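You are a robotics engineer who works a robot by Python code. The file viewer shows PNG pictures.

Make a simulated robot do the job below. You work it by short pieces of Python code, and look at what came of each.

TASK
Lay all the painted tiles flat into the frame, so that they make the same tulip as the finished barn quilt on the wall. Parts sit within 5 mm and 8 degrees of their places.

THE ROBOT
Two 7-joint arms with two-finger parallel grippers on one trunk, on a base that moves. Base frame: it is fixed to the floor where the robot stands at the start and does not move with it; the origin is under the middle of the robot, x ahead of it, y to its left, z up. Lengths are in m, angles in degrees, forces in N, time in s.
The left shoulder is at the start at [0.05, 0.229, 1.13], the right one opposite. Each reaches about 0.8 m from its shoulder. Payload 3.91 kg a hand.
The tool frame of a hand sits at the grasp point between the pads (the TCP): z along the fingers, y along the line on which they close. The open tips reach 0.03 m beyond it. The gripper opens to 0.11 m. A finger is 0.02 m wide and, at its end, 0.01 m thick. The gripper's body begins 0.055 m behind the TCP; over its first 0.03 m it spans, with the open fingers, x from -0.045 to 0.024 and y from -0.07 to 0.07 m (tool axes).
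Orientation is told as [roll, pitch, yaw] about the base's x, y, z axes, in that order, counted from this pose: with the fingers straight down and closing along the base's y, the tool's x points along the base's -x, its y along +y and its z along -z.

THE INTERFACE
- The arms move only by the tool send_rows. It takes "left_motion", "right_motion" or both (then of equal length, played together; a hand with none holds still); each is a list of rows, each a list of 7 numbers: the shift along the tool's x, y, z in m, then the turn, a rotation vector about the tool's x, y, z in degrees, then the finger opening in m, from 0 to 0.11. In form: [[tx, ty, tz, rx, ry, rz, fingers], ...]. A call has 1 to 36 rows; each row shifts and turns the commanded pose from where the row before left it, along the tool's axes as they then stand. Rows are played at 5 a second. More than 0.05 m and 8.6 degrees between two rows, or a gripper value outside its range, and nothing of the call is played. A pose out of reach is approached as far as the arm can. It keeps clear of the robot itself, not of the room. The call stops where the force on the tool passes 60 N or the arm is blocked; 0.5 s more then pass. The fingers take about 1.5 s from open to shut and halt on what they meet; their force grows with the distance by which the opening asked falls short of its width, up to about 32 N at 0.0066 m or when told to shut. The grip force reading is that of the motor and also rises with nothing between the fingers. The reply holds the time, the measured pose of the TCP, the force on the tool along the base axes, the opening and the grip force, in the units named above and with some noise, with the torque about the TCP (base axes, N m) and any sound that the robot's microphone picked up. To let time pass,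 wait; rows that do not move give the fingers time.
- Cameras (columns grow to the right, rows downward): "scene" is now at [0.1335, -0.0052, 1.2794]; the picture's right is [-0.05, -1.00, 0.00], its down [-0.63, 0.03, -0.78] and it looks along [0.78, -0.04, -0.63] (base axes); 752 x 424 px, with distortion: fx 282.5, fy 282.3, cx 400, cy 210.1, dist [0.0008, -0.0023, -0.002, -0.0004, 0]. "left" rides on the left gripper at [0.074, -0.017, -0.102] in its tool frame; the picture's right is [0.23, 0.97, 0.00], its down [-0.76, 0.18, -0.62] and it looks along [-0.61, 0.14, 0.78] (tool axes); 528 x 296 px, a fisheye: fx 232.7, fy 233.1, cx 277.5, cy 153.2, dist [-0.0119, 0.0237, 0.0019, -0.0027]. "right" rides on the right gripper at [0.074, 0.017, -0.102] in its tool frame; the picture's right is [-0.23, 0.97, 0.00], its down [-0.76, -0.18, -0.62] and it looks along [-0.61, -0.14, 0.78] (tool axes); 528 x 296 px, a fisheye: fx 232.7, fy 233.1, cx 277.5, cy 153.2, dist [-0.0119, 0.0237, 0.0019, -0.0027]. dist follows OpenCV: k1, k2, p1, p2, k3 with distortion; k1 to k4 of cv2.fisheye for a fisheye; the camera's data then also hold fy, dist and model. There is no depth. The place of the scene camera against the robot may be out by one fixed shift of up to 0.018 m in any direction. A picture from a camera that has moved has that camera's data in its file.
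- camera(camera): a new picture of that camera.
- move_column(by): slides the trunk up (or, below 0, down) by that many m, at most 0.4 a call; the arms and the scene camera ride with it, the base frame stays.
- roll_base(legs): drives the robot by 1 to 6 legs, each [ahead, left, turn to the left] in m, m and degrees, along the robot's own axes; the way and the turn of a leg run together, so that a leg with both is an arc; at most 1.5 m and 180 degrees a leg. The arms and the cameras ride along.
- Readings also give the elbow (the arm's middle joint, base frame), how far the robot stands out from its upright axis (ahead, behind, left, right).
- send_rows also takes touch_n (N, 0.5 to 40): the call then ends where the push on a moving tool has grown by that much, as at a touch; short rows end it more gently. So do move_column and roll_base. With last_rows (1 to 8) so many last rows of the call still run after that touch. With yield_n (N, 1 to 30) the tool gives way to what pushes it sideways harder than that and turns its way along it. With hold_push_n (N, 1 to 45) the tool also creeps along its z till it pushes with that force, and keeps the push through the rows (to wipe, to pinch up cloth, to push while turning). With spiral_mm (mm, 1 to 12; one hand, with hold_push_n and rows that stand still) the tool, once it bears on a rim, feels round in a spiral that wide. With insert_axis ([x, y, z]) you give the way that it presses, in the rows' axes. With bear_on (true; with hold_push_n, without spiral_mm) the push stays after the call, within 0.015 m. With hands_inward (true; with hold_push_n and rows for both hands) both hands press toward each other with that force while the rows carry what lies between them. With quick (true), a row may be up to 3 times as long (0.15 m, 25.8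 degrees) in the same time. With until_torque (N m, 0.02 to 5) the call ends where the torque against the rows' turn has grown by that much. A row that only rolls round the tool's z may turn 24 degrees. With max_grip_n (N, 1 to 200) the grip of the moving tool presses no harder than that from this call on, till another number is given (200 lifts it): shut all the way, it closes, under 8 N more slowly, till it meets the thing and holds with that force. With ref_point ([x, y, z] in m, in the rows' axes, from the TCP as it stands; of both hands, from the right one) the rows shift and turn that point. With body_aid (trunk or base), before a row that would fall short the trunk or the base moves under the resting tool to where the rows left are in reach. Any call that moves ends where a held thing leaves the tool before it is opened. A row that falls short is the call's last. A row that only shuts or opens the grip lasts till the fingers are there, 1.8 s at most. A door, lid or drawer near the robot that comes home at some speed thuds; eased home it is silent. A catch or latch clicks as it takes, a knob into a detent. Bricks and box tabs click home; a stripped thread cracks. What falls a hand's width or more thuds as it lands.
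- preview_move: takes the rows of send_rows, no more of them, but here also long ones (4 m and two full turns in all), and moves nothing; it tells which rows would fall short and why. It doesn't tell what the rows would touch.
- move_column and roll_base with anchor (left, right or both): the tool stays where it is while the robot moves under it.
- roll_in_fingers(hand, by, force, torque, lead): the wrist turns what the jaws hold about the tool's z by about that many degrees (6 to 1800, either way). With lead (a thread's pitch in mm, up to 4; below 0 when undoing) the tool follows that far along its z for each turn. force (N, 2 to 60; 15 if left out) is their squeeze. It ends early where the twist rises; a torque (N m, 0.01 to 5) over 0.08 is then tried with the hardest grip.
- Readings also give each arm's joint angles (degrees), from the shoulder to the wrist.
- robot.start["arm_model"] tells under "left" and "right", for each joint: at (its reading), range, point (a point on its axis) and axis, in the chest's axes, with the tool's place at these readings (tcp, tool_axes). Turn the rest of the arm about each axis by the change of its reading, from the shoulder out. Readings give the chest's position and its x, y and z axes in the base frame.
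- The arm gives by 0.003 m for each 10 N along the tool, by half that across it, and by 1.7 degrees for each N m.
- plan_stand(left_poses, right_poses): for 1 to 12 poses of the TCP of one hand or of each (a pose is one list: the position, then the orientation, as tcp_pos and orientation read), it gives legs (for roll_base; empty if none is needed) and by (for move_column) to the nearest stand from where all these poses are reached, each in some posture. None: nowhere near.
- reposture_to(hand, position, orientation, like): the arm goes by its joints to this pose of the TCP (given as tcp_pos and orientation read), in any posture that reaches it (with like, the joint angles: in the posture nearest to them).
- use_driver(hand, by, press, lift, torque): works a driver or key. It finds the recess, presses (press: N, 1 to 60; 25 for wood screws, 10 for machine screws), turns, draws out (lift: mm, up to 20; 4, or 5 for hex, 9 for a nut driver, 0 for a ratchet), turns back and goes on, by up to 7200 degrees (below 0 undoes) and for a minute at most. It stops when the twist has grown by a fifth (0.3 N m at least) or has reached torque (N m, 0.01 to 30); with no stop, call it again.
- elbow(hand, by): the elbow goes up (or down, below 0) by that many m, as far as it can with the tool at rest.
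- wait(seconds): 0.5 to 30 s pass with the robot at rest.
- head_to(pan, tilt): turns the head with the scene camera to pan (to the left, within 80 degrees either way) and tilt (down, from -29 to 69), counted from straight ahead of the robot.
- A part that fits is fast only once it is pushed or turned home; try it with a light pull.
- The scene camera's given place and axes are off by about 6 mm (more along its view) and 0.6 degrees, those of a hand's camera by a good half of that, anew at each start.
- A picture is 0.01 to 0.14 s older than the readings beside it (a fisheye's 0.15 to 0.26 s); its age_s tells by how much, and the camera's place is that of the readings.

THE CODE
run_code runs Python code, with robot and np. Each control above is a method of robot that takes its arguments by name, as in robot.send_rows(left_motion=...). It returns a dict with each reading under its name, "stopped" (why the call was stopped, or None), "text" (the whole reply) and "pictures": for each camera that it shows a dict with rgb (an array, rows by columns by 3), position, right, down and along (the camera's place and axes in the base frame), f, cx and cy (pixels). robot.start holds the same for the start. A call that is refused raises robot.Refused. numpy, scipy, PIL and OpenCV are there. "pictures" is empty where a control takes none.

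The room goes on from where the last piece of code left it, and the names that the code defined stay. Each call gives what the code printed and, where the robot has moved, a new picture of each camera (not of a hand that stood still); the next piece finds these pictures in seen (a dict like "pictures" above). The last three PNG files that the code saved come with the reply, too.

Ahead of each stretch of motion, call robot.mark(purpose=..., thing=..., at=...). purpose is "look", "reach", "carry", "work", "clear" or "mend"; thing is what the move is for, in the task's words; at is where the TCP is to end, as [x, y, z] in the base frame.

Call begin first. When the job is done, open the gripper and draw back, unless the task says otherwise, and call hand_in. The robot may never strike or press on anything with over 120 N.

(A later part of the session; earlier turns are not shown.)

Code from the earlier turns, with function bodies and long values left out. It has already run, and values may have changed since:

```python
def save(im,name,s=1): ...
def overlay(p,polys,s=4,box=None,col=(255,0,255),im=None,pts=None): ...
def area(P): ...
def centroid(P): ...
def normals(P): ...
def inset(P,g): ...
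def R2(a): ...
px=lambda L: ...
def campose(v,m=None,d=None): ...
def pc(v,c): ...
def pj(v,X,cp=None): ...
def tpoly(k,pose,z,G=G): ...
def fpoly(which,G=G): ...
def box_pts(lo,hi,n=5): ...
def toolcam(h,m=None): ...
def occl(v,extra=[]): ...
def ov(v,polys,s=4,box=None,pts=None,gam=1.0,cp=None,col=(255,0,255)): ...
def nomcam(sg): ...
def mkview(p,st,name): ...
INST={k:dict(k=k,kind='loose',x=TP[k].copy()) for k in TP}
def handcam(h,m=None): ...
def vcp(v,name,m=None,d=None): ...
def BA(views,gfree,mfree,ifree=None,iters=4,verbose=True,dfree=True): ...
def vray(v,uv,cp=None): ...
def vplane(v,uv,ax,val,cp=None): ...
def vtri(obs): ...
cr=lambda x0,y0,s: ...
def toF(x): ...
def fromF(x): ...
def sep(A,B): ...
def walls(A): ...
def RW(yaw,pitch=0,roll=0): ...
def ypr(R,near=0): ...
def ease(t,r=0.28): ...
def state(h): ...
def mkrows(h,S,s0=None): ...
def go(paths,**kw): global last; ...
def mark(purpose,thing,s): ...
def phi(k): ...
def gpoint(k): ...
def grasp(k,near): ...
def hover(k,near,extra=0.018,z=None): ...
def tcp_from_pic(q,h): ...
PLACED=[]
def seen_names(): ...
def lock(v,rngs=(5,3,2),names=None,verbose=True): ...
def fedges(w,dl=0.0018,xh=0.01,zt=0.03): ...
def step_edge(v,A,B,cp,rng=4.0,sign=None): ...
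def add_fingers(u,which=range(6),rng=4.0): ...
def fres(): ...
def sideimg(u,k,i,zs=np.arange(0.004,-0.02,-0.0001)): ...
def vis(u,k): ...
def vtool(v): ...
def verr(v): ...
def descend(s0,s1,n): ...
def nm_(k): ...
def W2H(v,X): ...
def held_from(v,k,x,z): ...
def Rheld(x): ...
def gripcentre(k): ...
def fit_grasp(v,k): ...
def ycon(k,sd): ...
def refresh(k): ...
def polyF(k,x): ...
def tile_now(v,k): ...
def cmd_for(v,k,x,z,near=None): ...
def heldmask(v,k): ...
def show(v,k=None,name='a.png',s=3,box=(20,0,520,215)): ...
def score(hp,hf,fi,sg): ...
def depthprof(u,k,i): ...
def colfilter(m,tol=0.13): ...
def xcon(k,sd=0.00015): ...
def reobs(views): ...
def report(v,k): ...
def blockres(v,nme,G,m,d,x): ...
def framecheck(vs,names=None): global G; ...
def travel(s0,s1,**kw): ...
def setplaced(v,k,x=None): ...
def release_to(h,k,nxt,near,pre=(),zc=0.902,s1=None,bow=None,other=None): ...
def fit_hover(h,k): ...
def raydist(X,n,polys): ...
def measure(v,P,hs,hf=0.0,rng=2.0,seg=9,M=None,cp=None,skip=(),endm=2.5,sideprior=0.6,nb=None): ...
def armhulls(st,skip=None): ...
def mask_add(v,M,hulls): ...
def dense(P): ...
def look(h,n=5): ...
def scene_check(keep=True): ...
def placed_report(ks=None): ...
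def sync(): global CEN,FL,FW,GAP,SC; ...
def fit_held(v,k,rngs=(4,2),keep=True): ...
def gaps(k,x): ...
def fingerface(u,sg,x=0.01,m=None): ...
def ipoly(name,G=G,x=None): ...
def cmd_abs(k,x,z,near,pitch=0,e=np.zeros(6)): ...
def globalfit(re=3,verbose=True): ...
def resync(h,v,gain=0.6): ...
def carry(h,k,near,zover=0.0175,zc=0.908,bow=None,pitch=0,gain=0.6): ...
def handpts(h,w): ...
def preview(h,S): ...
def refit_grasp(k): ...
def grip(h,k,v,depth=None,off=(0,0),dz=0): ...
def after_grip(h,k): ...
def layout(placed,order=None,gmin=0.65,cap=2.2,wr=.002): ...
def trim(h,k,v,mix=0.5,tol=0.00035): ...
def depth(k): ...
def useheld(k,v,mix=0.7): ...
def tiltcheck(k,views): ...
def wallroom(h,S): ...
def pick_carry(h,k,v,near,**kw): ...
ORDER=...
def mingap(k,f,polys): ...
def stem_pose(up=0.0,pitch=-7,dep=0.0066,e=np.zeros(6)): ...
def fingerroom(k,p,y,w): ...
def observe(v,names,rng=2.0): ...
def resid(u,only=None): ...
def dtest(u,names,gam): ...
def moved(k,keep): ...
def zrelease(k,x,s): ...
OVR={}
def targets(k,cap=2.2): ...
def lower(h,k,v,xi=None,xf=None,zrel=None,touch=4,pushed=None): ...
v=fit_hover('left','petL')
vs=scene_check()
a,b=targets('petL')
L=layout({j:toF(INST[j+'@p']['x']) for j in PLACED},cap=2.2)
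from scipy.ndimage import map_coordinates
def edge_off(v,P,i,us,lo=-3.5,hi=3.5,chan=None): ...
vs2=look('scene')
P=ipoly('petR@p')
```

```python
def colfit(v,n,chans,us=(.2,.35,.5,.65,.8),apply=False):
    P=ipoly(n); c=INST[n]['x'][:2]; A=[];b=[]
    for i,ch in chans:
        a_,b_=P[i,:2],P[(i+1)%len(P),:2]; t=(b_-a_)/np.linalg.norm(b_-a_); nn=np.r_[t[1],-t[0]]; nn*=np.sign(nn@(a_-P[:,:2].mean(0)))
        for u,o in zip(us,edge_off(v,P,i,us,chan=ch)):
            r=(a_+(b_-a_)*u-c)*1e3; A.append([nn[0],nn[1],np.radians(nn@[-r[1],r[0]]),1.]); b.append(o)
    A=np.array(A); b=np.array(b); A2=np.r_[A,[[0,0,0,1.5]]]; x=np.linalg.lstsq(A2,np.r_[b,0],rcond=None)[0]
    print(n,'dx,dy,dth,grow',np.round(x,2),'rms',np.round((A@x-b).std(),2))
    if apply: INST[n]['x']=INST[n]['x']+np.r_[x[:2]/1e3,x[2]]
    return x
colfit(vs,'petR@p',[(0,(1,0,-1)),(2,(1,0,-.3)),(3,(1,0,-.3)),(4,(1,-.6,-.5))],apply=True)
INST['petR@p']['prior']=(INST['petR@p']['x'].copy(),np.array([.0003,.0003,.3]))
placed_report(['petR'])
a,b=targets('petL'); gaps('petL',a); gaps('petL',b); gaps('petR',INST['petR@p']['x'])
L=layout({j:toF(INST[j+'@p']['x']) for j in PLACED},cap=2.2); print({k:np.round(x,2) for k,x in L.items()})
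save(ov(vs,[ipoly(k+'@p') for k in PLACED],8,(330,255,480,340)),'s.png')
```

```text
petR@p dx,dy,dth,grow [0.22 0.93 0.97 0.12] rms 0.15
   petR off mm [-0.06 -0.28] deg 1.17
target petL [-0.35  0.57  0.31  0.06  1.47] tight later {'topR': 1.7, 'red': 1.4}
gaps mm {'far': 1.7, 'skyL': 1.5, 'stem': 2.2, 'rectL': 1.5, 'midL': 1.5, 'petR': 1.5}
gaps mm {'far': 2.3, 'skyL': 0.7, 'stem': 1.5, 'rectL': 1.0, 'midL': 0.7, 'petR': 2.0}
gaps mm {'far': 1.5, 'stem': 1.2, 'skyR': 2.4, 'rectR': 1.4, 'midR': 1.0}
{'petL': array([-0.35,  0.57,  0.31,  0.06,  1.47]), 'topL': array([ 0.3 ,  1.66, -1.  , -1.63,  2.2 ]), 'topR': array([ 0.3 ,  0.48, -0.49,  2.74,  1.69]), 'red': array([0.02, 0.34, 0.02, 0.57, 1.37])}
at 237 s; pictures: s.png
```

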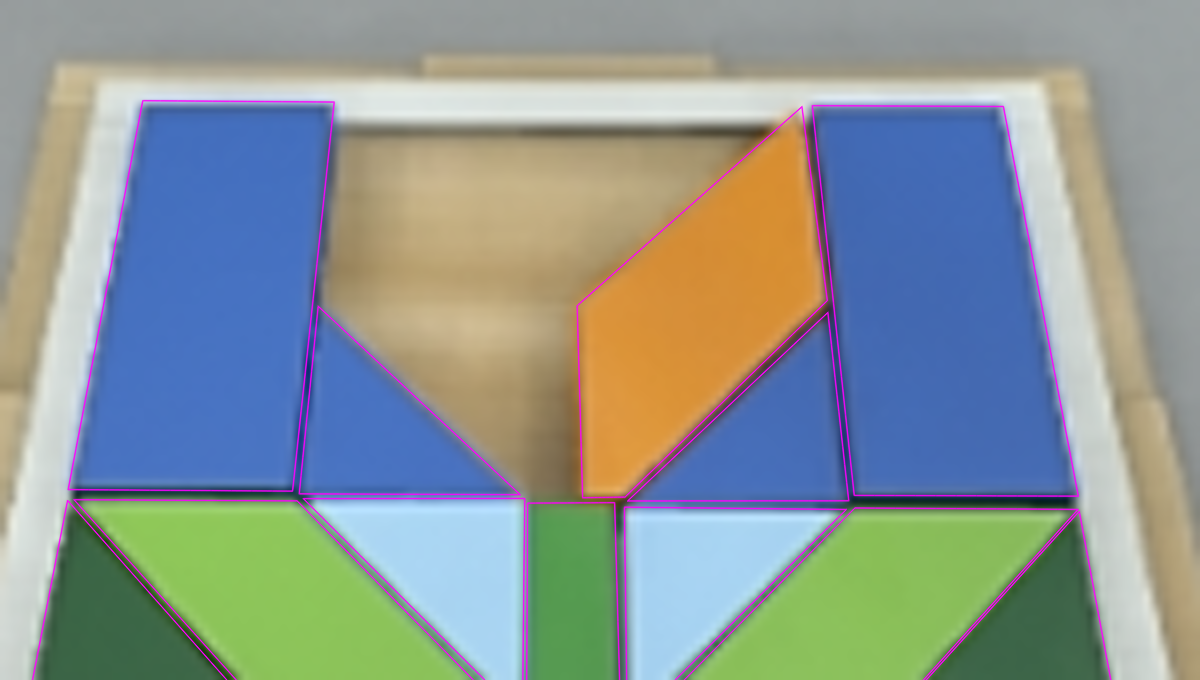

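```python
OVR['petL']=((0.8,0.15,-0.2),(-0.4,0.7,-0.1))
a,b=targets('petL'); gaps('petL',a); gaps('petL',b)
resync('left',v,0.5); v=pick_carry('left','petL',v,45,gain=0.5)
```

```text
target petL [-0.35  0.57  0.31  0.06  1.47] tight later {'topR': 1.7, 'red': 1.4}
gaps mm {'far': 1.1, 'skyL': 1.6, 'stem': 2.6, 'rectL': 1.6, 'midL': 1.7, 'petR': 1.6}
gaps mm {'far': 2.3, 'skyL': 0.4, 'stem': 1.4, 'rectL': 0.9, 'midL': 0.5, 'petR': 2.1}
step [ -0.4   1.4 -25.9] -0.01 width 0.0413 wall 222.1
left n 7 cmd [  0.3682   0.363    0.8586 186.217   -0.0243   0.1267   0.    ] 
   err mm [ 1.3  0.9 -0.3] deg [-0.02  0.02 -0.03] F [-0.1 -0.6 -0.5] w 0.0413 grip 15.8 
   q [84.1, 78.7, -100.5, 116.0, -98.3, 75.8, 44.7] elbow [0.13 0.53 1.12] chest z 1.1363
stopped: None ["left joints allow a turn about the tool's z of: [210.0, -120.0]"]
{'Lv95': (53, 0.23)}
{}
Lv95 d [-0.7 -1.3 -0.4] [-0.05 -0.05 -0.04] {'topL': 9, 'brR@p': 2, 'brL@p': 1, 'dgL@p': 10, 'lgL@p': 9, 'skyL@p': 4, 'stem@p': 5, 'corR@p': 1, 'dgR@p': 3, 'lgR@p': 3, 'skyR@p': 1, 'rectL@p': 3, 'midL@p': 1, 'corL@p': 1}
shift by grip [-0.06  0.1  -0.56] edges [5 4 1 8] rms 0.17
grip centre mm [  0.92  -0.45 -22.6 ] angle -0.51 tilt [-0.13 -0.09] pose err [ 1.02 -0.87 -1.07 -0.08  0.12  0.  ]
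grip centre [  1.    -0.08 -23.22] depth 6.78 sd z 0.25 shift [-0.1   0.28 -0.26] pose err [ 1.04 -0.35 -0.45 -0.06  0.08 -0.08]
target petL [-0.35  0.57  0.31  0.06  1.47] tight later {'topR': 1.7, 'red': 1.4}
room to the wall mm 172.2
27 every row is in reach
left n 27 cmd [ 0.4424  0.0373  0.8851 45.2931  0.      0.      0.    ] 
   err mm [ 1.1 -0.4  1. ] deg [ 0.01 -0.2  -0.  ] F [ 0.3 -0.2 -0.3] w 0.0413 grip 15.5 
   q [88.6, 20.3, -99.4, 95.1, -92.3, 80.4, -59.5] elbow [0.35 0.32 1.12] chest z 1.1365
stopped: None ["left joints allow a turn about the tool's z of: [110.0, -230.0]"]
{'Lv96': (159, 0.16)}
{}
Lv96 d [0.9 0.4 0.2] [ 0.07  0.11 -0.01] {'topR': 4, 'brL@p': 14, 'corL@p': 12, 'dgL@p': 25, 'lgL@p': 23, 'skyL@p': 16, 'stem@p': 7, 'skyR@p': 1, 'rectR@p': 9, 'rectL@p': 5, 'midR@p': 2, 'midL@p': 5, 'petR@p': 21, 'fi': 4, 'fo': 11}
in hand change [-0.31  0.07  0.16  0.    0.03  0.02] edges [5 4 0 8] rms 0.07
neighbours moved by {'brL@p': [-0.3, -0.0, -0.0], 'stem@p': [-0.2, 0.1, -0.1], 'skyR@p': [-0.1, 0.0, 0.2], 'midR@p': [-0.1, -0.0, 0.2], 'petR@p': [-0.5, 0.0, 0.0]}
tile off nominal mm [2.12 0.93] deg -0.16 over seat 18.5 tilt [-0.07 -0.21] pose err [ 1.31  0.71  0.52  0.04 -0.15  0.14]
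gaps mm {'far': -0.2, 'skyL': 3.1, 'stem': 4.1, 'rectL': 0.7, 'midL': 2.1, 'petR': 2.3}
at 245 s; pictures: scene, left, g.png, a.png
```

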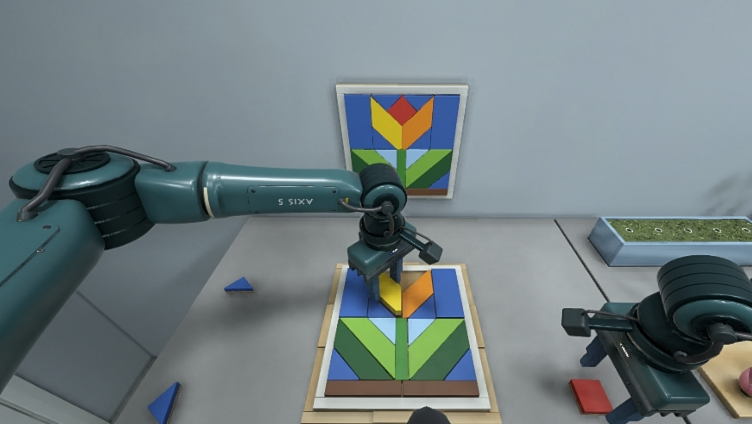

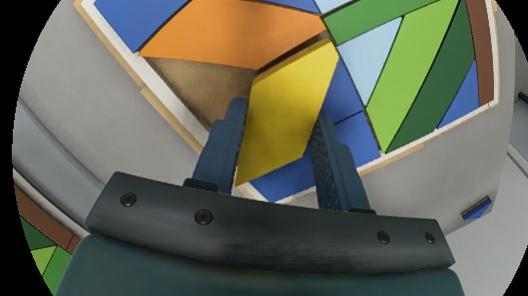

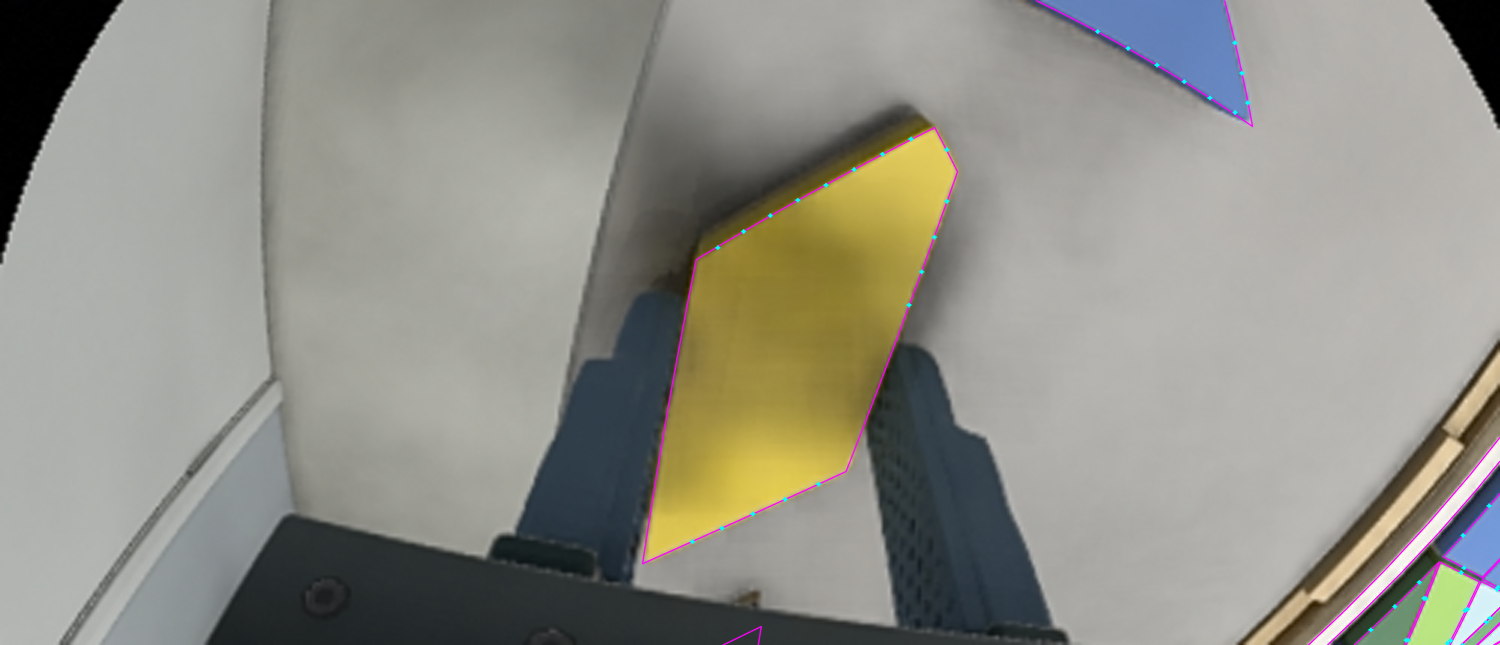

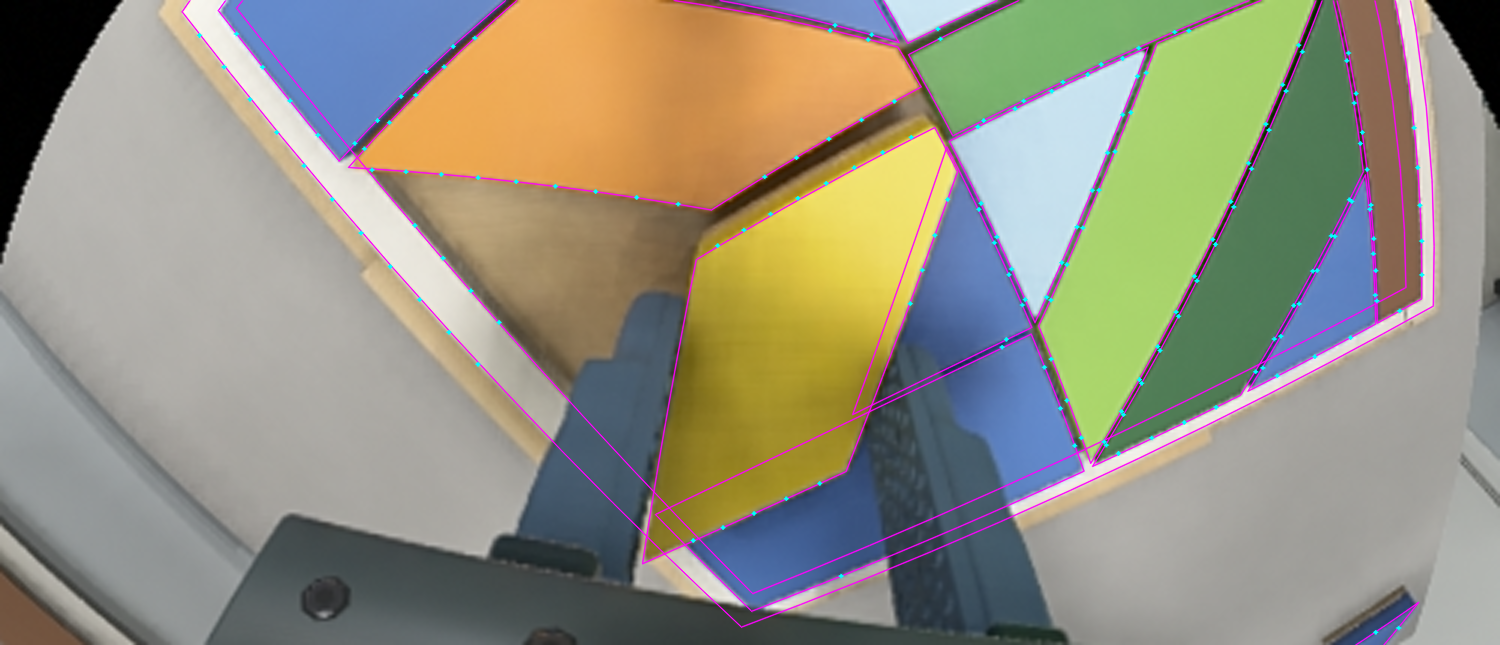

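```python
INST['petR@p']['prior']=(INST['petR@p']['x'].copy(),np.array([.0007,.0007,.7]))
globalfit(verbose=False); placed_report(['rectL','rectR','skyR','skyL','stem','midR','midL','petR'])
useheld('petL',v,0.6); report(v,'petL')
a,b=targets('petL'); gaps('petL',a); gaps('petL',b); gaps('petR',INST['petR@p']['x'])
```

```text
fit 20.8s
   rectL off mm [0.8  0.62] deg -0.2
   rectR off mm [ 0.06 -0.6 ] deg -0.06
   skyR off mm [-1.91 -0.2 ] deg -0.46
   skyL off mm [0.15 0.14] deg 0.28
   stem off mm [-0.82  0.24] deg 0.5
   midR off mm [-1.32 -0.27] deg 0.27
   midL off mm [-0.02  0.33] deg 0.01
   petR off mm [-0.61 -0.21] deg 1.2
tile off nominal mm [2.  0.8] deg -0.08 over seat 18.5 tilt [-0.07 -0.21] pose err [ 1.35  0.68  0.46  0.02 -0.16  0.13]
target petL [-0.38  0.59  0.25  0.1   1.44] tight later {'topR': 1.9, 'red': 1.5}
gaps mm {'far': 1.1, 'skyL': 1.6, 'stem': 2.6, 'rectL': 1.6, 'midL': 1.6, 'petR': 1.5}
gaps mm {'far': 2.4, 'skyL': 0.5, 'stem': 1.5, 'rectL': 0.9, 'midL': 0.5, 'petR': 2.0}
gaps mm {'far': 2.0, 'stem': 0.7, 'skyR': 1.9, 'rectR': 1.5, 'midR': 0.8}
at 245 s; pictures: none, as the robot has not moved
```

```python
OVR['petL']=((0.8,0.2,-0.15),(-0.3,0.7,-0.1))
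v=lower('left','petL',v)
```

```text
target petL [-0.38  0.59  0.25  0.1   1.44] tight later {'topR': 1.9, 'red': 1.5}
release height 8.3 correction [-1.2  -0.61 -0.4  -0.07]
left n 11 cmd [ 0.4401  0.0372  0.8749 45.2754  0.      0.      0.    ] 
   err mm [ 0.7  0.2 -0.9] deg [ 0.02 -0.2  -0.  ] F [-0.3 -1.  -0.5] w 0.0413 grip 15.8 
   q [87.6, 20.2, -100.1, 95.2, -93.4, 79.5, -59.1] elbow [0.35 0.32 1.12] chest z 1.1365
stopped: None ["left joints allow a turn about the tool's z of: [110.0, -230.0]"]
{'Lv97': (165, 0.14)}
{}
Lv97 d [ 0.9 -0.1  0.2] [0.04 0.06 0.01] {'topR': 4, 'brL@p': 14, 'corL@p': 12, 'dgL@p': 27, 'lgL@p': 25, 'skyL@p': 18, 'stem@p': 9, 'skyR@p': 1, 'rectR@p': 11, 'rectL@p': 4, 'midR@p': 3, 'midL@p': 5, 'petR@p': 17, 'fi': 4, 'fo': 11}
in hand change [-0.06  0.04  0.11 -0.02  0.02  0.06] edges [6 4 1 8] rms 0.07
neighbours moved by {'brL@p': [-0.3, 0.0, -0.1], 'dgL@p': [-0.2, -0.1, 0.1], 'skyL@p': [-0.2, 0.1, 0.0], 'skyR@p': [-0.1, 0.0, 0.2]}
tile off nominal mm [-0.2   0.77] deg -0.04 over seat 7.2 tilt [-0.09 -0.19] pose err [ 1.44  0.76 -0.65  0.08 -0.15  0.1 ]
gaps mm {'far': 2.2, 'skyL': 0.9, 'stem': 1.7, 'rectL': 0.8, 'midL': 0.6, 'petR': 2.1}
at 248 s; pictures: scene, left, a.png
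```

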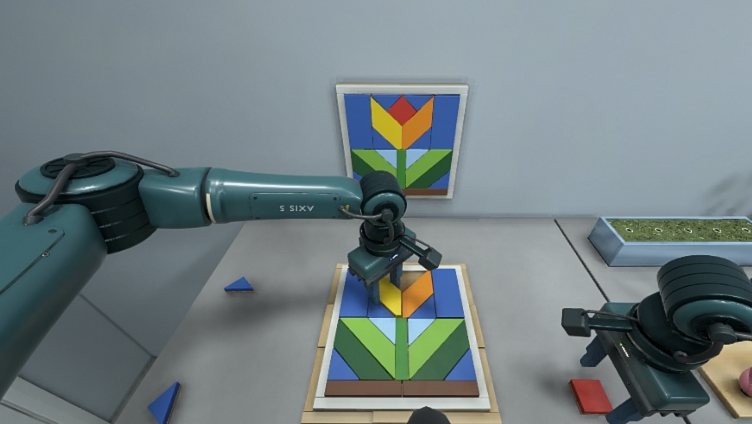

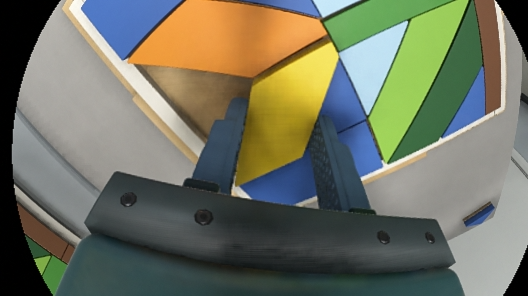

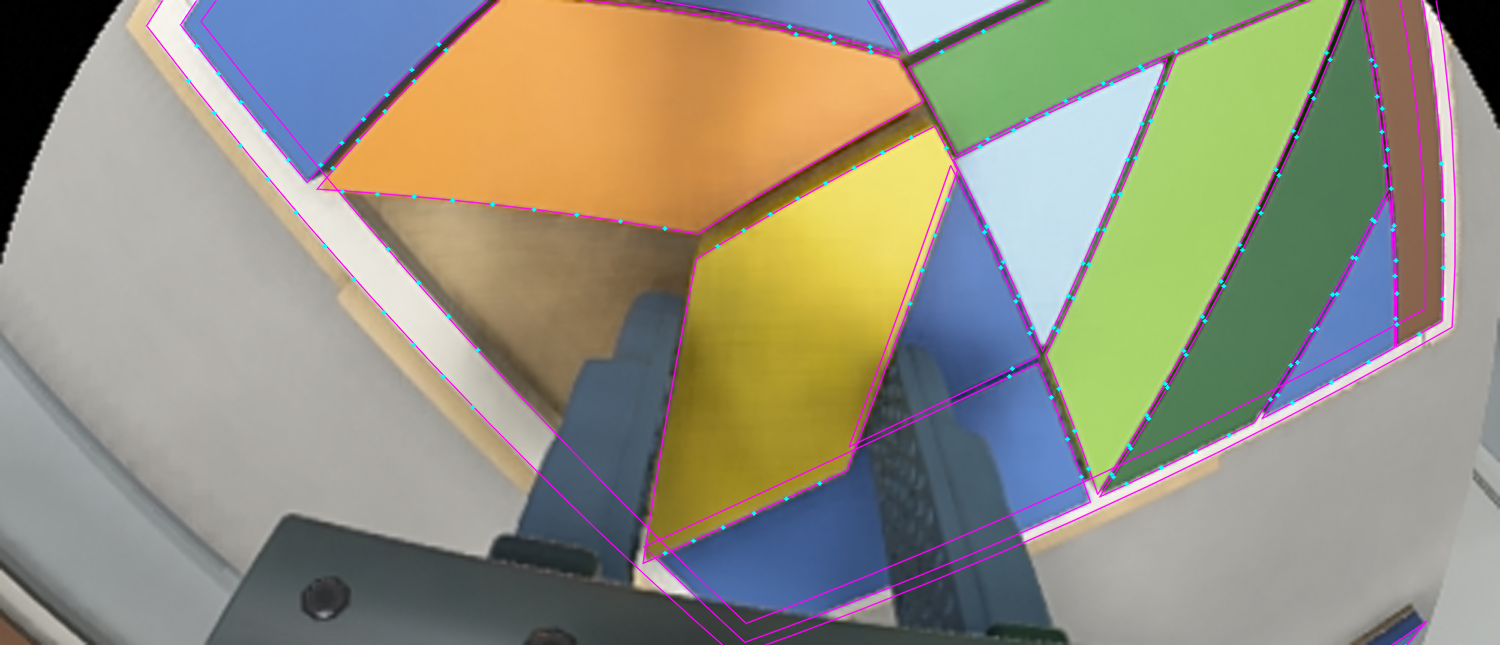

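```python
ORDER[-3:]=['topR','topL','red']
resync('left',v,0.6); useheld('petL',v,0.5); setplaced(v,'petL')
print(grasp('topR',13))
r=release_to('left','petL','topR',13)
v=fit_hover('left','topR'); show(v); vs=scene_check()
```

```text
(array([0.2597, 0.3476]), np.float64(13.092961815332671), np.float64(0.02865975866438271))
room to the wall mm 173.7
19 every row is in reach
left n 1 cmd [ 0.441   0.0377  0.8745 45.3205 -0.0922  0.0588  0.0493] 
   err mm [-0.4 -0.1 -0.4] deg [ 0.08 -0.11 -0.06] F [-0.1 -0.7  0.4] w 0.0491 grip 0.1 
   q [87.6, 20.3, -100.1, 95.3, -93.4, 79.5, -59.0] elbow [0.35 0.32 1.12] chest z 1.1365
stopped: None ["left joints allow a turn about the tool's z of: [110.0, -230.0]"]
left n 19 cmd [ 0.2597  0.3476  0.885  13.093   0.      0.      0.0493] 
   err mm [-0.8  0.6  1.9] deg [-0.09  0.2  -0.1 ] F [ 0.8  0.1 -0.6] w 0.0491 grip 0.0 
   q [88.3, 96.9, -102.7, 139.8, -100.8, 80.6, -123.3] elbow [0.03 0.54 1.13] chest z 1.1324
stopped: None ["left joints allow a turn about the tool's z of: [40.0, -290.0]"]
{'Lv98': (21, 0.07)}
{}
Lv98 d [ 0.6 -0.  -0.7] [ 0.02 -0.1   0.04] {'topR': 14, 'dgL@p': 1, 'rectL@p': 5, 'fo': 1}
tile update [ 0.02  0.04 -0.13] pose err [ 0.06  0.43  0.26 -0.07  0.04 -0.18]
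scene residuals px {'brR@p': (18, 0.2), 'brL@p': (18, 0.14), 'corL@p': (10, 0.08), 'dgL@p': (18, 0.12), 'lgL@p': (18, 0.13), 'skyL@p': (8, 0.17), 'stem@p': (12, 0.21), 'corR@p': (10, 0.05), 'dgR@p': (17, 0.14), 'lgR@p': (17, 0.11), 'skyR@p': (8, 0.18), 'rectR@p': (6, 0.16), 'rectL@p': (12, 0.19), 'midR@p': (7, 0.23), 'midL@p': (7, 0.31), 'petR@p': (6, 0.14), 'petL@p': (9, 0.21)}
at 252 s; pictures: scene, left, a.png
```

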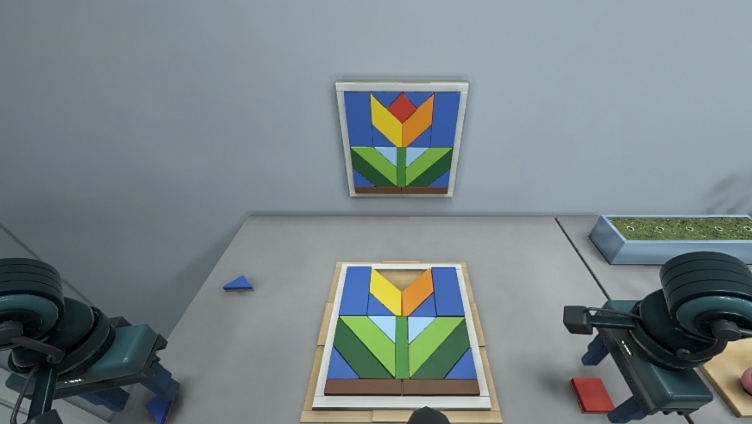

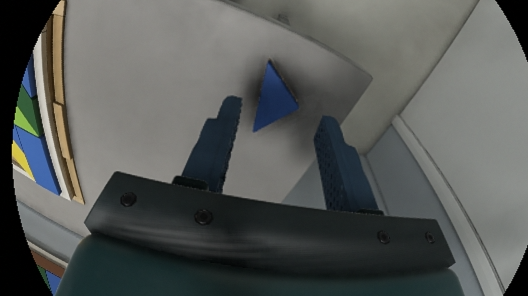

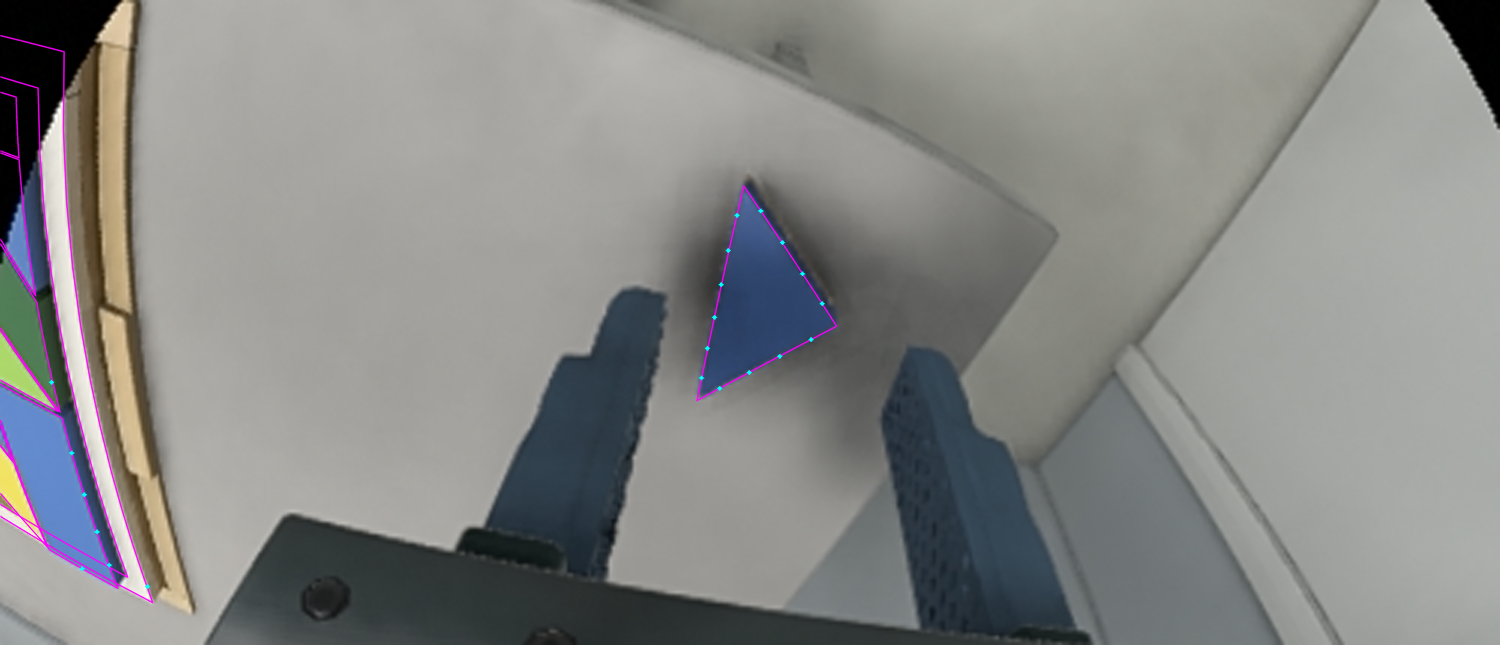

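```python
globalfit(verbose=False); placed_report(['rectL','rectR','midR','midL','petR','petL'])
print(np.round(ipoly('petL@p')*1e3,1))
colfit(vs,'petL@p',[(0,(1,1,-1)),(1,(1,1,-1)),(3,(0,1,0)),(4,(1,1,-2))]); colfit(vs,'petR@p',[(2,(1,0,-.3)),(3,(1,0,-.3)),(4,(1,-.6,-.5))])
a,b=targets('topR'); gaps('topR',a); gaps('topR',b)
save(ov(vs,[ipoly(k+'@p') for k in PLACED],8,(330,255,480,340)),'s.png')
save(ov(vs,[],8,(330,255,480,340)),'s0.png')
L=layout({j:toF(INST[j+'@p']['x']) for j in PLACED},cap=2.2); print({k:np.round(x,2) for k,x in L.items()})
```

```text
fit 13.2s
   rectL off mm [0.83 0.62] deg -0.19
   rectR off mm [ 0.08 -0.61] deg -0.07
   midR off mm [-1.24 -0.24] deg 0.13
   midL off mm [-0.03  0.33] deg 0.06
   petR off mm [-0.56 -0.23] deg 1.16
   petL off mm [-0.57  0.86] deg 0.23
[[499.7  68.1 843.8]
 [441.2  67.6 843.8]
 [391.9  17.4 843.8]
 [391.9   8.2 843.8]
 [441.2   8.6 843.8]]
petL@p dx,dy,dth,grow [ 0.29  0.2  -0.29  0.02] rms 0.15
petR@p dx,dy,dth,grow [ 0.8  -0.37  0.29  0.01] rms 0.2
target topR [ 0.34 -0.03 -0.96  3.37  2.19] tight later {'red': 1.6}
gaps mm {'far': 2.2, 'petR': 2.2}
gaps mm {'far': 0.9, 'rectR': 2.5, 'petR': 0.6}
{'topR': array([ 0.34, -0.03, -0.96,  3.46,  2.2 ]), 'topL': array([ 0.34,  0.75, -0.94, -0.92,  2.18]), 'red': array([-0.07,  0.32, -0.11,  0.54,  1.58])}
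at 252 s; pictures: s.png, s0.png
```

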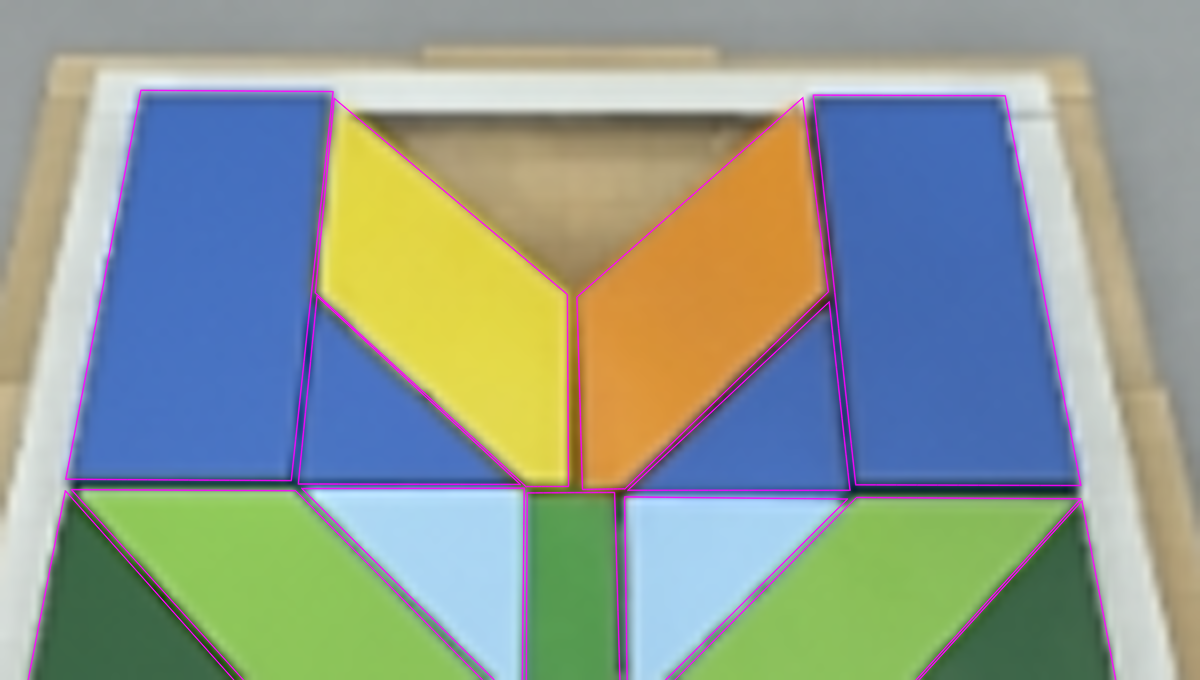

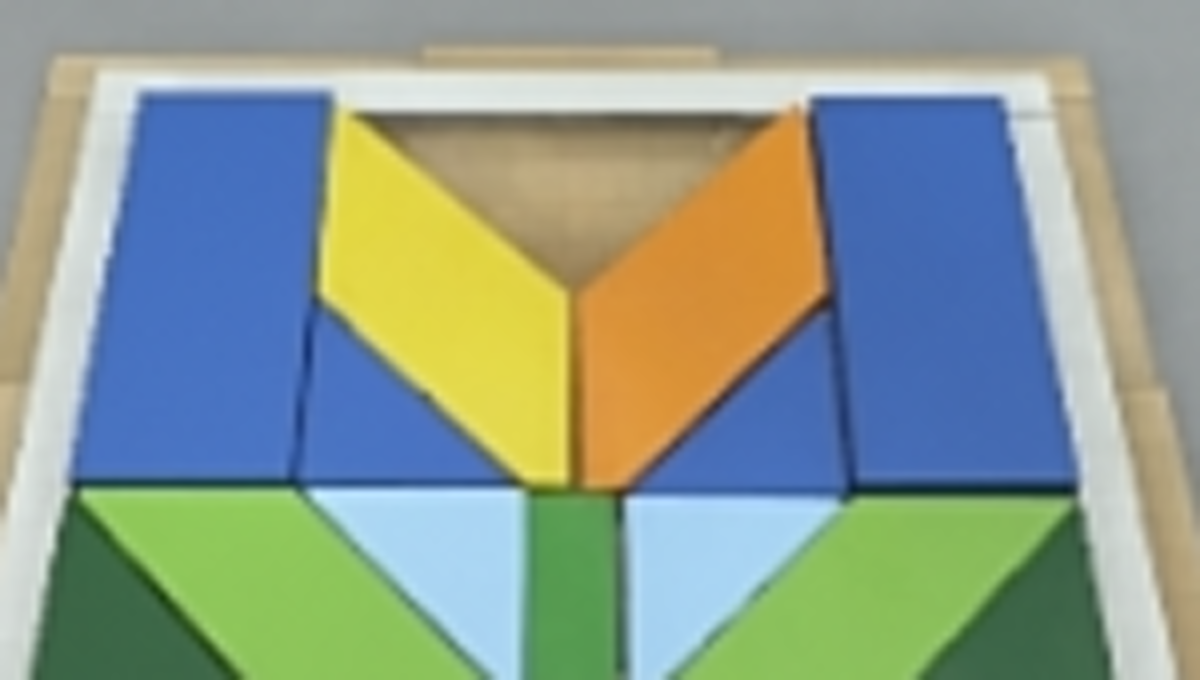

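```python
OVR['topR']=((-0.3,3.5),(-0.2,-1.7))
a,b=targets('topR'); gaps('topR',a); gaps('topR',b)
resync('left',v,0.5); v=pick_carry('left','topR',v,90,gain=0.5)
```

```text
target topR [ 0.34 -0.03 -0.96  3.37  2.19] tight later {'red': 1.6}
gaps mm {'far': 1.5, 'petR': 2.7}
gaps mm {'far': 1.4, 'rectR': 0.9, 'petR': -0.9}
step [  0.   -0.4 -27.4] 0.05 width 0.0287 wall 384.5
left n 7 cmd [ 0.2597  0.3474  0.8578 13.1019  0.0614 -0.0864  0.    ] 
   err mm [-2.3  0.6  0.4] deg [-0.1   0.14 -0.01] F [ 0.2 -0.   0.2] w 0.0284 grip 15.1 
   q [84.5, 95.3, -105.8, 138.2, -105.8, 75.5, -122.1] elbow [0.04 0.54 1.13] chest z 1.1324
stopped: None ["left joints allow a turn about the tool's z of: [50.0, -290.0]"]
{'Lv100': (5, 0.04)}
{}
Lv100 d [ 0.3  0.6 -0.1] [ 0.01 -0.04  0.02] {'rectL@p': 4, 'fo': 1}
shift by grip [-0.7   1.65  0.5 ] edges [3 3 1] rms 0.1
grip centre mm [  0.58   0.29 -23.22] angle 0.5 tilt [ 0.09 -0.1 ] pose err [-1.25  1.47  0.27 -0.04  0.04 -0.01]
grip centre [  0.73   0.25 -23.26] depth 6.74 sd z 0.38 shift [-0.35  1.45  0.26] pose err [-1.02  1.28  0.3  -0.05  0.06  0.  ]
target topR [ 0.34 -0.03 -0.96  3.37  2.19] tight later {'red': 1.6}
room to the wall mm 127.8
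21 every row is in reach
left n 21 cmd [ 0.4872 -0.0199  0.8851 89.9932  0.      0.      0.    ] 
   err mm [-0.1 -1.5 -0.1] deg [-0.19  0.   -0.2 ] F [ 0.  -0.7  0.1] w 0.0284 grip 15.4 
   q [87.6, 7.4, -97.8, 75.9, -90.6, 81.4, -21.4] elbow [0.36 0.25 1.12] chest z 1.1354
stopped: None ["left joints allow a turn about the tool's z of: [150.0, -190.0]"]
{'Lv101': (169, 0.17)}
{}
Lv101 d [ 0.5  1.  -0.2] [0.01 0.2  0.11] {'brR@p': 16, 'brL@p': 2, 'dgL@p': 3, 'lgL@p': 7, 'skyL@p': 6, 'stem@p': 10, 'corR@p': 9, 'dgR@p': 19, 'lgR@p': 19, 'skyR@p': 11, 'rectR@p': 24, 'midR@p': 13, 'petR@p': 13, 'petL@p': 4, 'fo': 13}
in hand change [-0.21  0.19 -0.27  0.01  0.01 -0.02] edges [3 3 1] rms 0.17
neighbours moved by {'brL@p': [-0.2, -0.2, -0.1], 'dgL@p': [-0.3, -0.3, 0.1], 'skyL@p': [-0.2, -0.0, 0.0], 'midR@p': [-0.2, 0.2, 0.0]}
tile off nominal mm [-0.47  3.39] deg -0.09 over seat 17.6 tilt [-0.03 -0.14] pose err [-0.22 -0.11 -0.42 -0.09 -0.01 -0.11]
gaps mm {'far': 1.7, 'petR': 2.5}
at 259 s; pictures: scene, left, g.png, a.png
```

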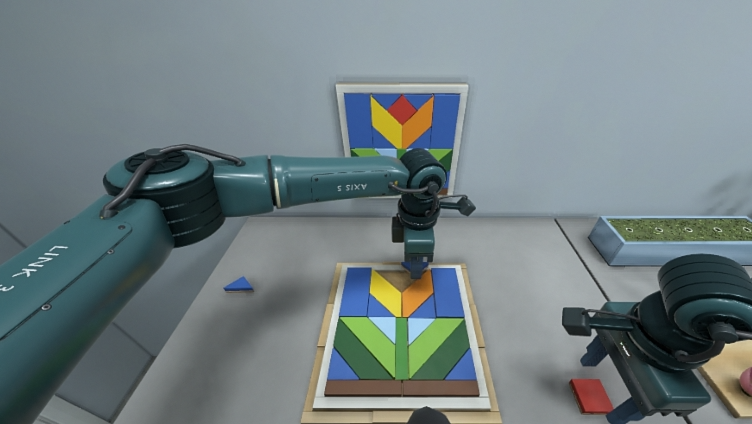

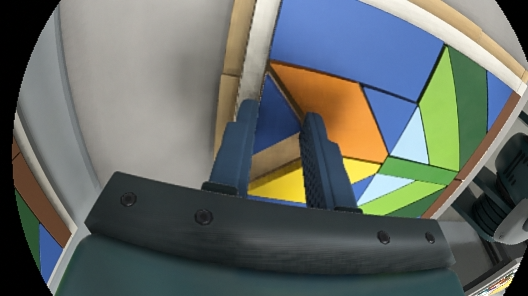

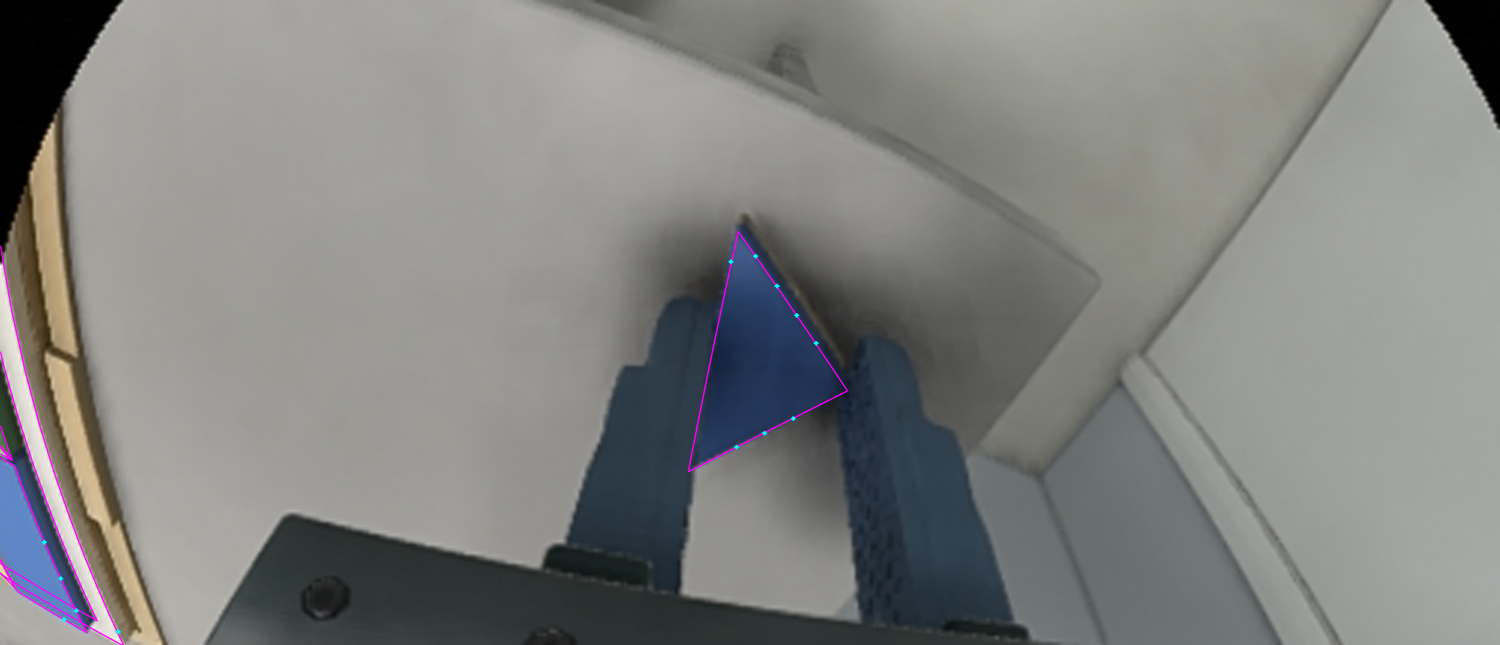

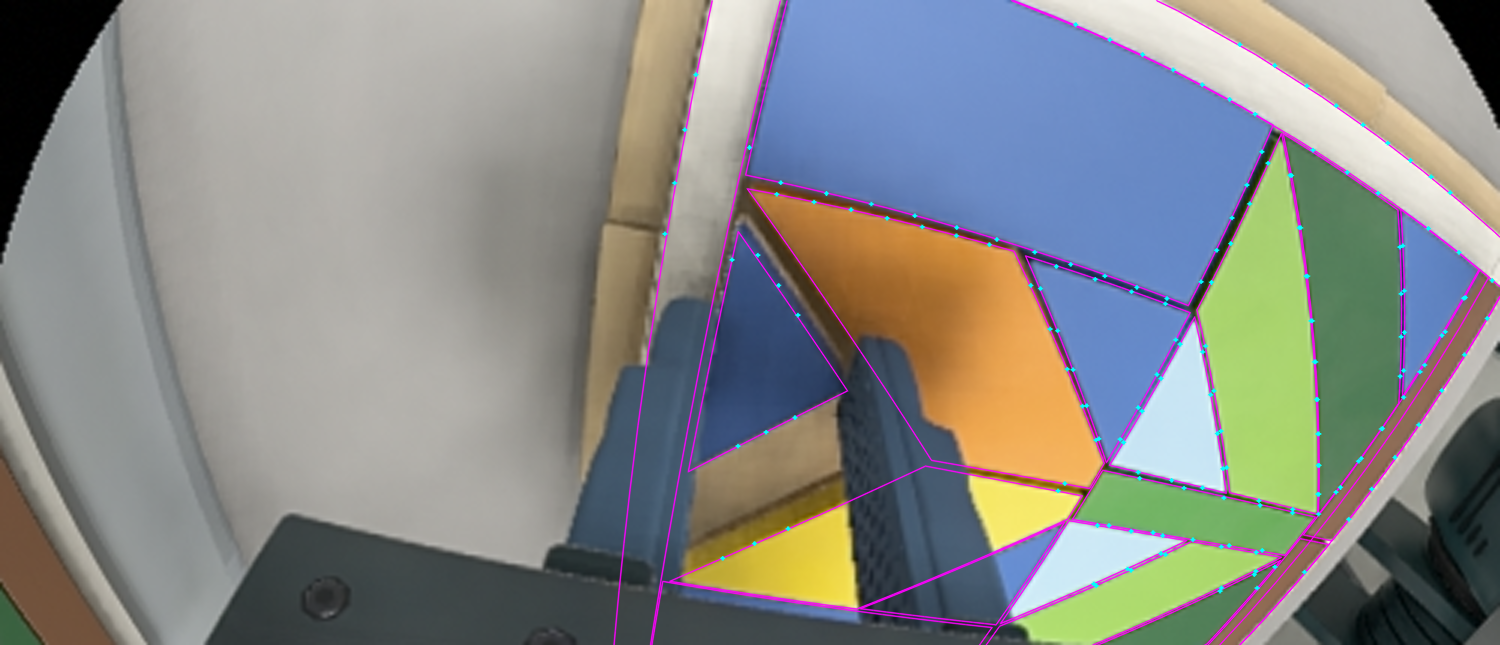

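```python
useheld('topR',v,0.5)
v=lower('left','topR',v,pushed={'petR':(-0.65,-0.6,0.7)})
placed_report(['petR','rectR','midR','petL'])
```

```text
target topR [ 0.34 -0.05 -0.96  3.36  2.19] tight later {'red': 1.6}
release height 8.3 correction [ 0.27  0.2  -0.4   0.22]
left n 14 cmd [ 0.4876 -0.0249  0.8757 90.2143  0.      0.      0.    ] 
   err mm [-0.7 -1.  -1. ] deg [-0.41  0.   -0.2 ] F [-1.4  0.4  0. ] w 0.0284 grip 15.5 
   q [86.6, 6.3, -98.3, 74.6, -91.2, 80.7, -21.4] elbow [0.36 0.24 1.11] chest z 1.1354
stopped: None ["left joints allow a turn about the tool's z of: [150.0, -190.0]"]
{'Lv102': (157, 0.17)}
{}
Lv102 d [1.1 1.1 0.6] [-0.09  0.09  0.14] {'brR@p': 14, 'brL@p': 1, 'lgL@p': 3, 'skyL@p': 4, 'stem@p': 10, 'corR@p': 9, 'dgR@p': 19, 'lgR@p': 20, 'skyR@p': 11, 'rectR@p': 24, 'midR@p': 13, 'petR@p': 12, 'petL@p': 2, 'fo': 15}
in hand change [-0.01 -0.01 -0.08  0.01  0.01 -0.01] edges [3 3 1] rms 0.05
neighbours moved by {'petR@p': [-0.2, -0.2, -0.1]}
tile off nominal mm [-0.41 -1.72] deg -0.19 over seat 8.5 tilt [-0.1  -0.15] pose err [-0.46 -0.12 -0.21 -0.28 -0.02 -0.19]
gaps mm {'far': 1.5, 'rectR': 0.9, 'petR': 0.0}
   petR off mm [-0.89 -0.76] deg 0.64
   rectR off mm [ 0.08 -0.71] deg -0.09
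   midR off mm [-1.62 -0.03] deg 0.11
   petL off mm [-0.55  0.77] deg 0.23
at 262 s; pictures: scene, left, a.png
```

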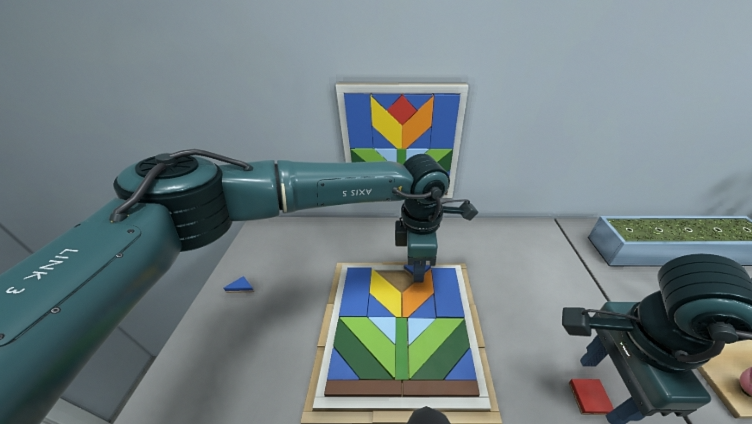

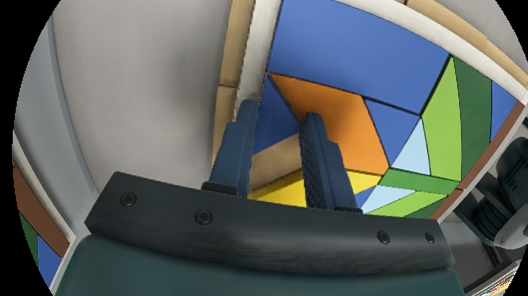

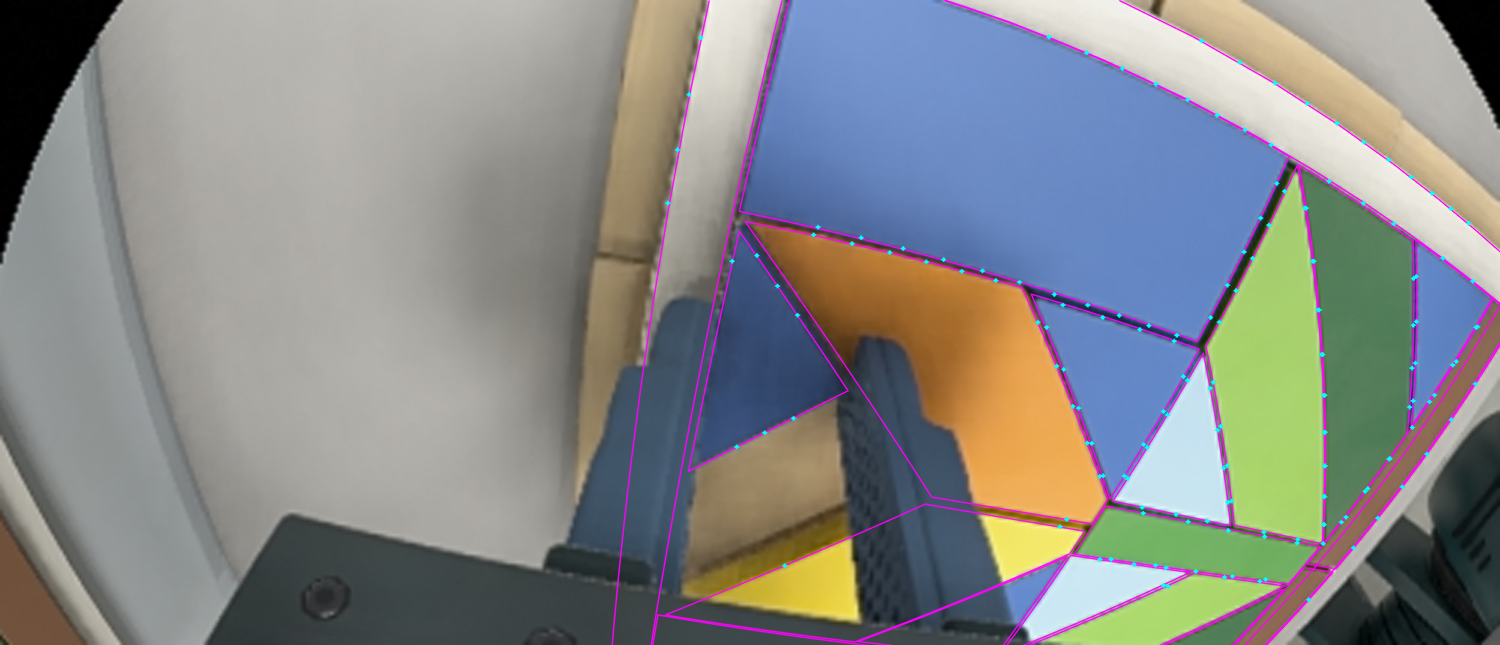

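```python
resync('left',v,0.6); useheld('topR',v,0.5); setplaced(v,'topR')
print(grasp('topL',91.5))
r=release_to('left','topR','topL',91.5)
v=fit_hover('left','topL'); show(v); vs=scene_check()
save(ov(vs,[ipoly(k+'@p') for k in PLACED],8,(330,255,480,340)),'s.png')
save(ov(vs,[],8,(330,255,480,340)),'s0.png')
```

```text
(array([0.4697, 0.3256]), np.float64(92.08564612011315), np.float64(0.02865483867254697))
room to the wall mm 127.8
18 every row is in reach
left n 1 cmd [ 0.4873 -0.0249  0.8756 90.0471 -0.0123 -0.1151  0.0467] 
   err mm [-0.4 -0.8 -0.9] deg [ 0.35  0.01 -0.08] F [-0.5 -1.   0. ] w 0.0463 grip 0.1 
   q [86.6, 6.3, -98.3, 74.6, -91.2, 80.7, -20.9] elbow [0.36 0.24 1.11] chest z 1.1354
stopped: None ["left joints allow a turn about the tool's z of: [150.0, -190.0]"]
left n 18 cmd [ 0.4697  0.3256  0.885  92.0856  0.      0.      0.0467] 
   err mm [-0.6 -0.6 -0.3] deg [0.11 0.2  0.1 ] F [ 0.4  0.  -0.2] w 0.0463 grip 0.0 
   q [90.2, 60.0, -101.1, 96.9, -91.0, 79.2, -50.7] elbow [0.22 0.49 1.13] chest z 1.136
stopped: None ["left joints allow a turn about the tool's z of: [120.0, -220.0]"]
{'Lv103': (15, 0.18)}
{}
Lv103 d [0.1 0.  1. ] [ 0.02 -0.    0.12] {'topL': 15}
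tile update [ 0.03  0.01 -0.13] pose err [-0.67 -0.62 -0.19  0.27  0.12  0.13]
scene residuals px {'brR@p': (18, 0.18), 'brL@p': (18, 0.14), 'corL@p': (10, 0.1), 'dgL@p': (17, 0.11), 'lgL@p': (17, 0.11), 'skyL@p': (8, 0.14), 'stem@p': (12, 0.21), 'corR@p': (10, 0.08), 'dgR@p': (17, 0.1), 'lgR@p': (17, 0.12), 'skyR@p': (8, 0.17), 'rectR@p': (7, 0.17), 'rectL@p': (13, 0.15), 'midR@p': (7, 0.23), 'midL@p': (7, 0.22), 'petR@p': (6, 0.13), 'petL@p': (9, 0.11)}
at 267 s; pictures: scene, left, a.png, s.png, s0.png
```

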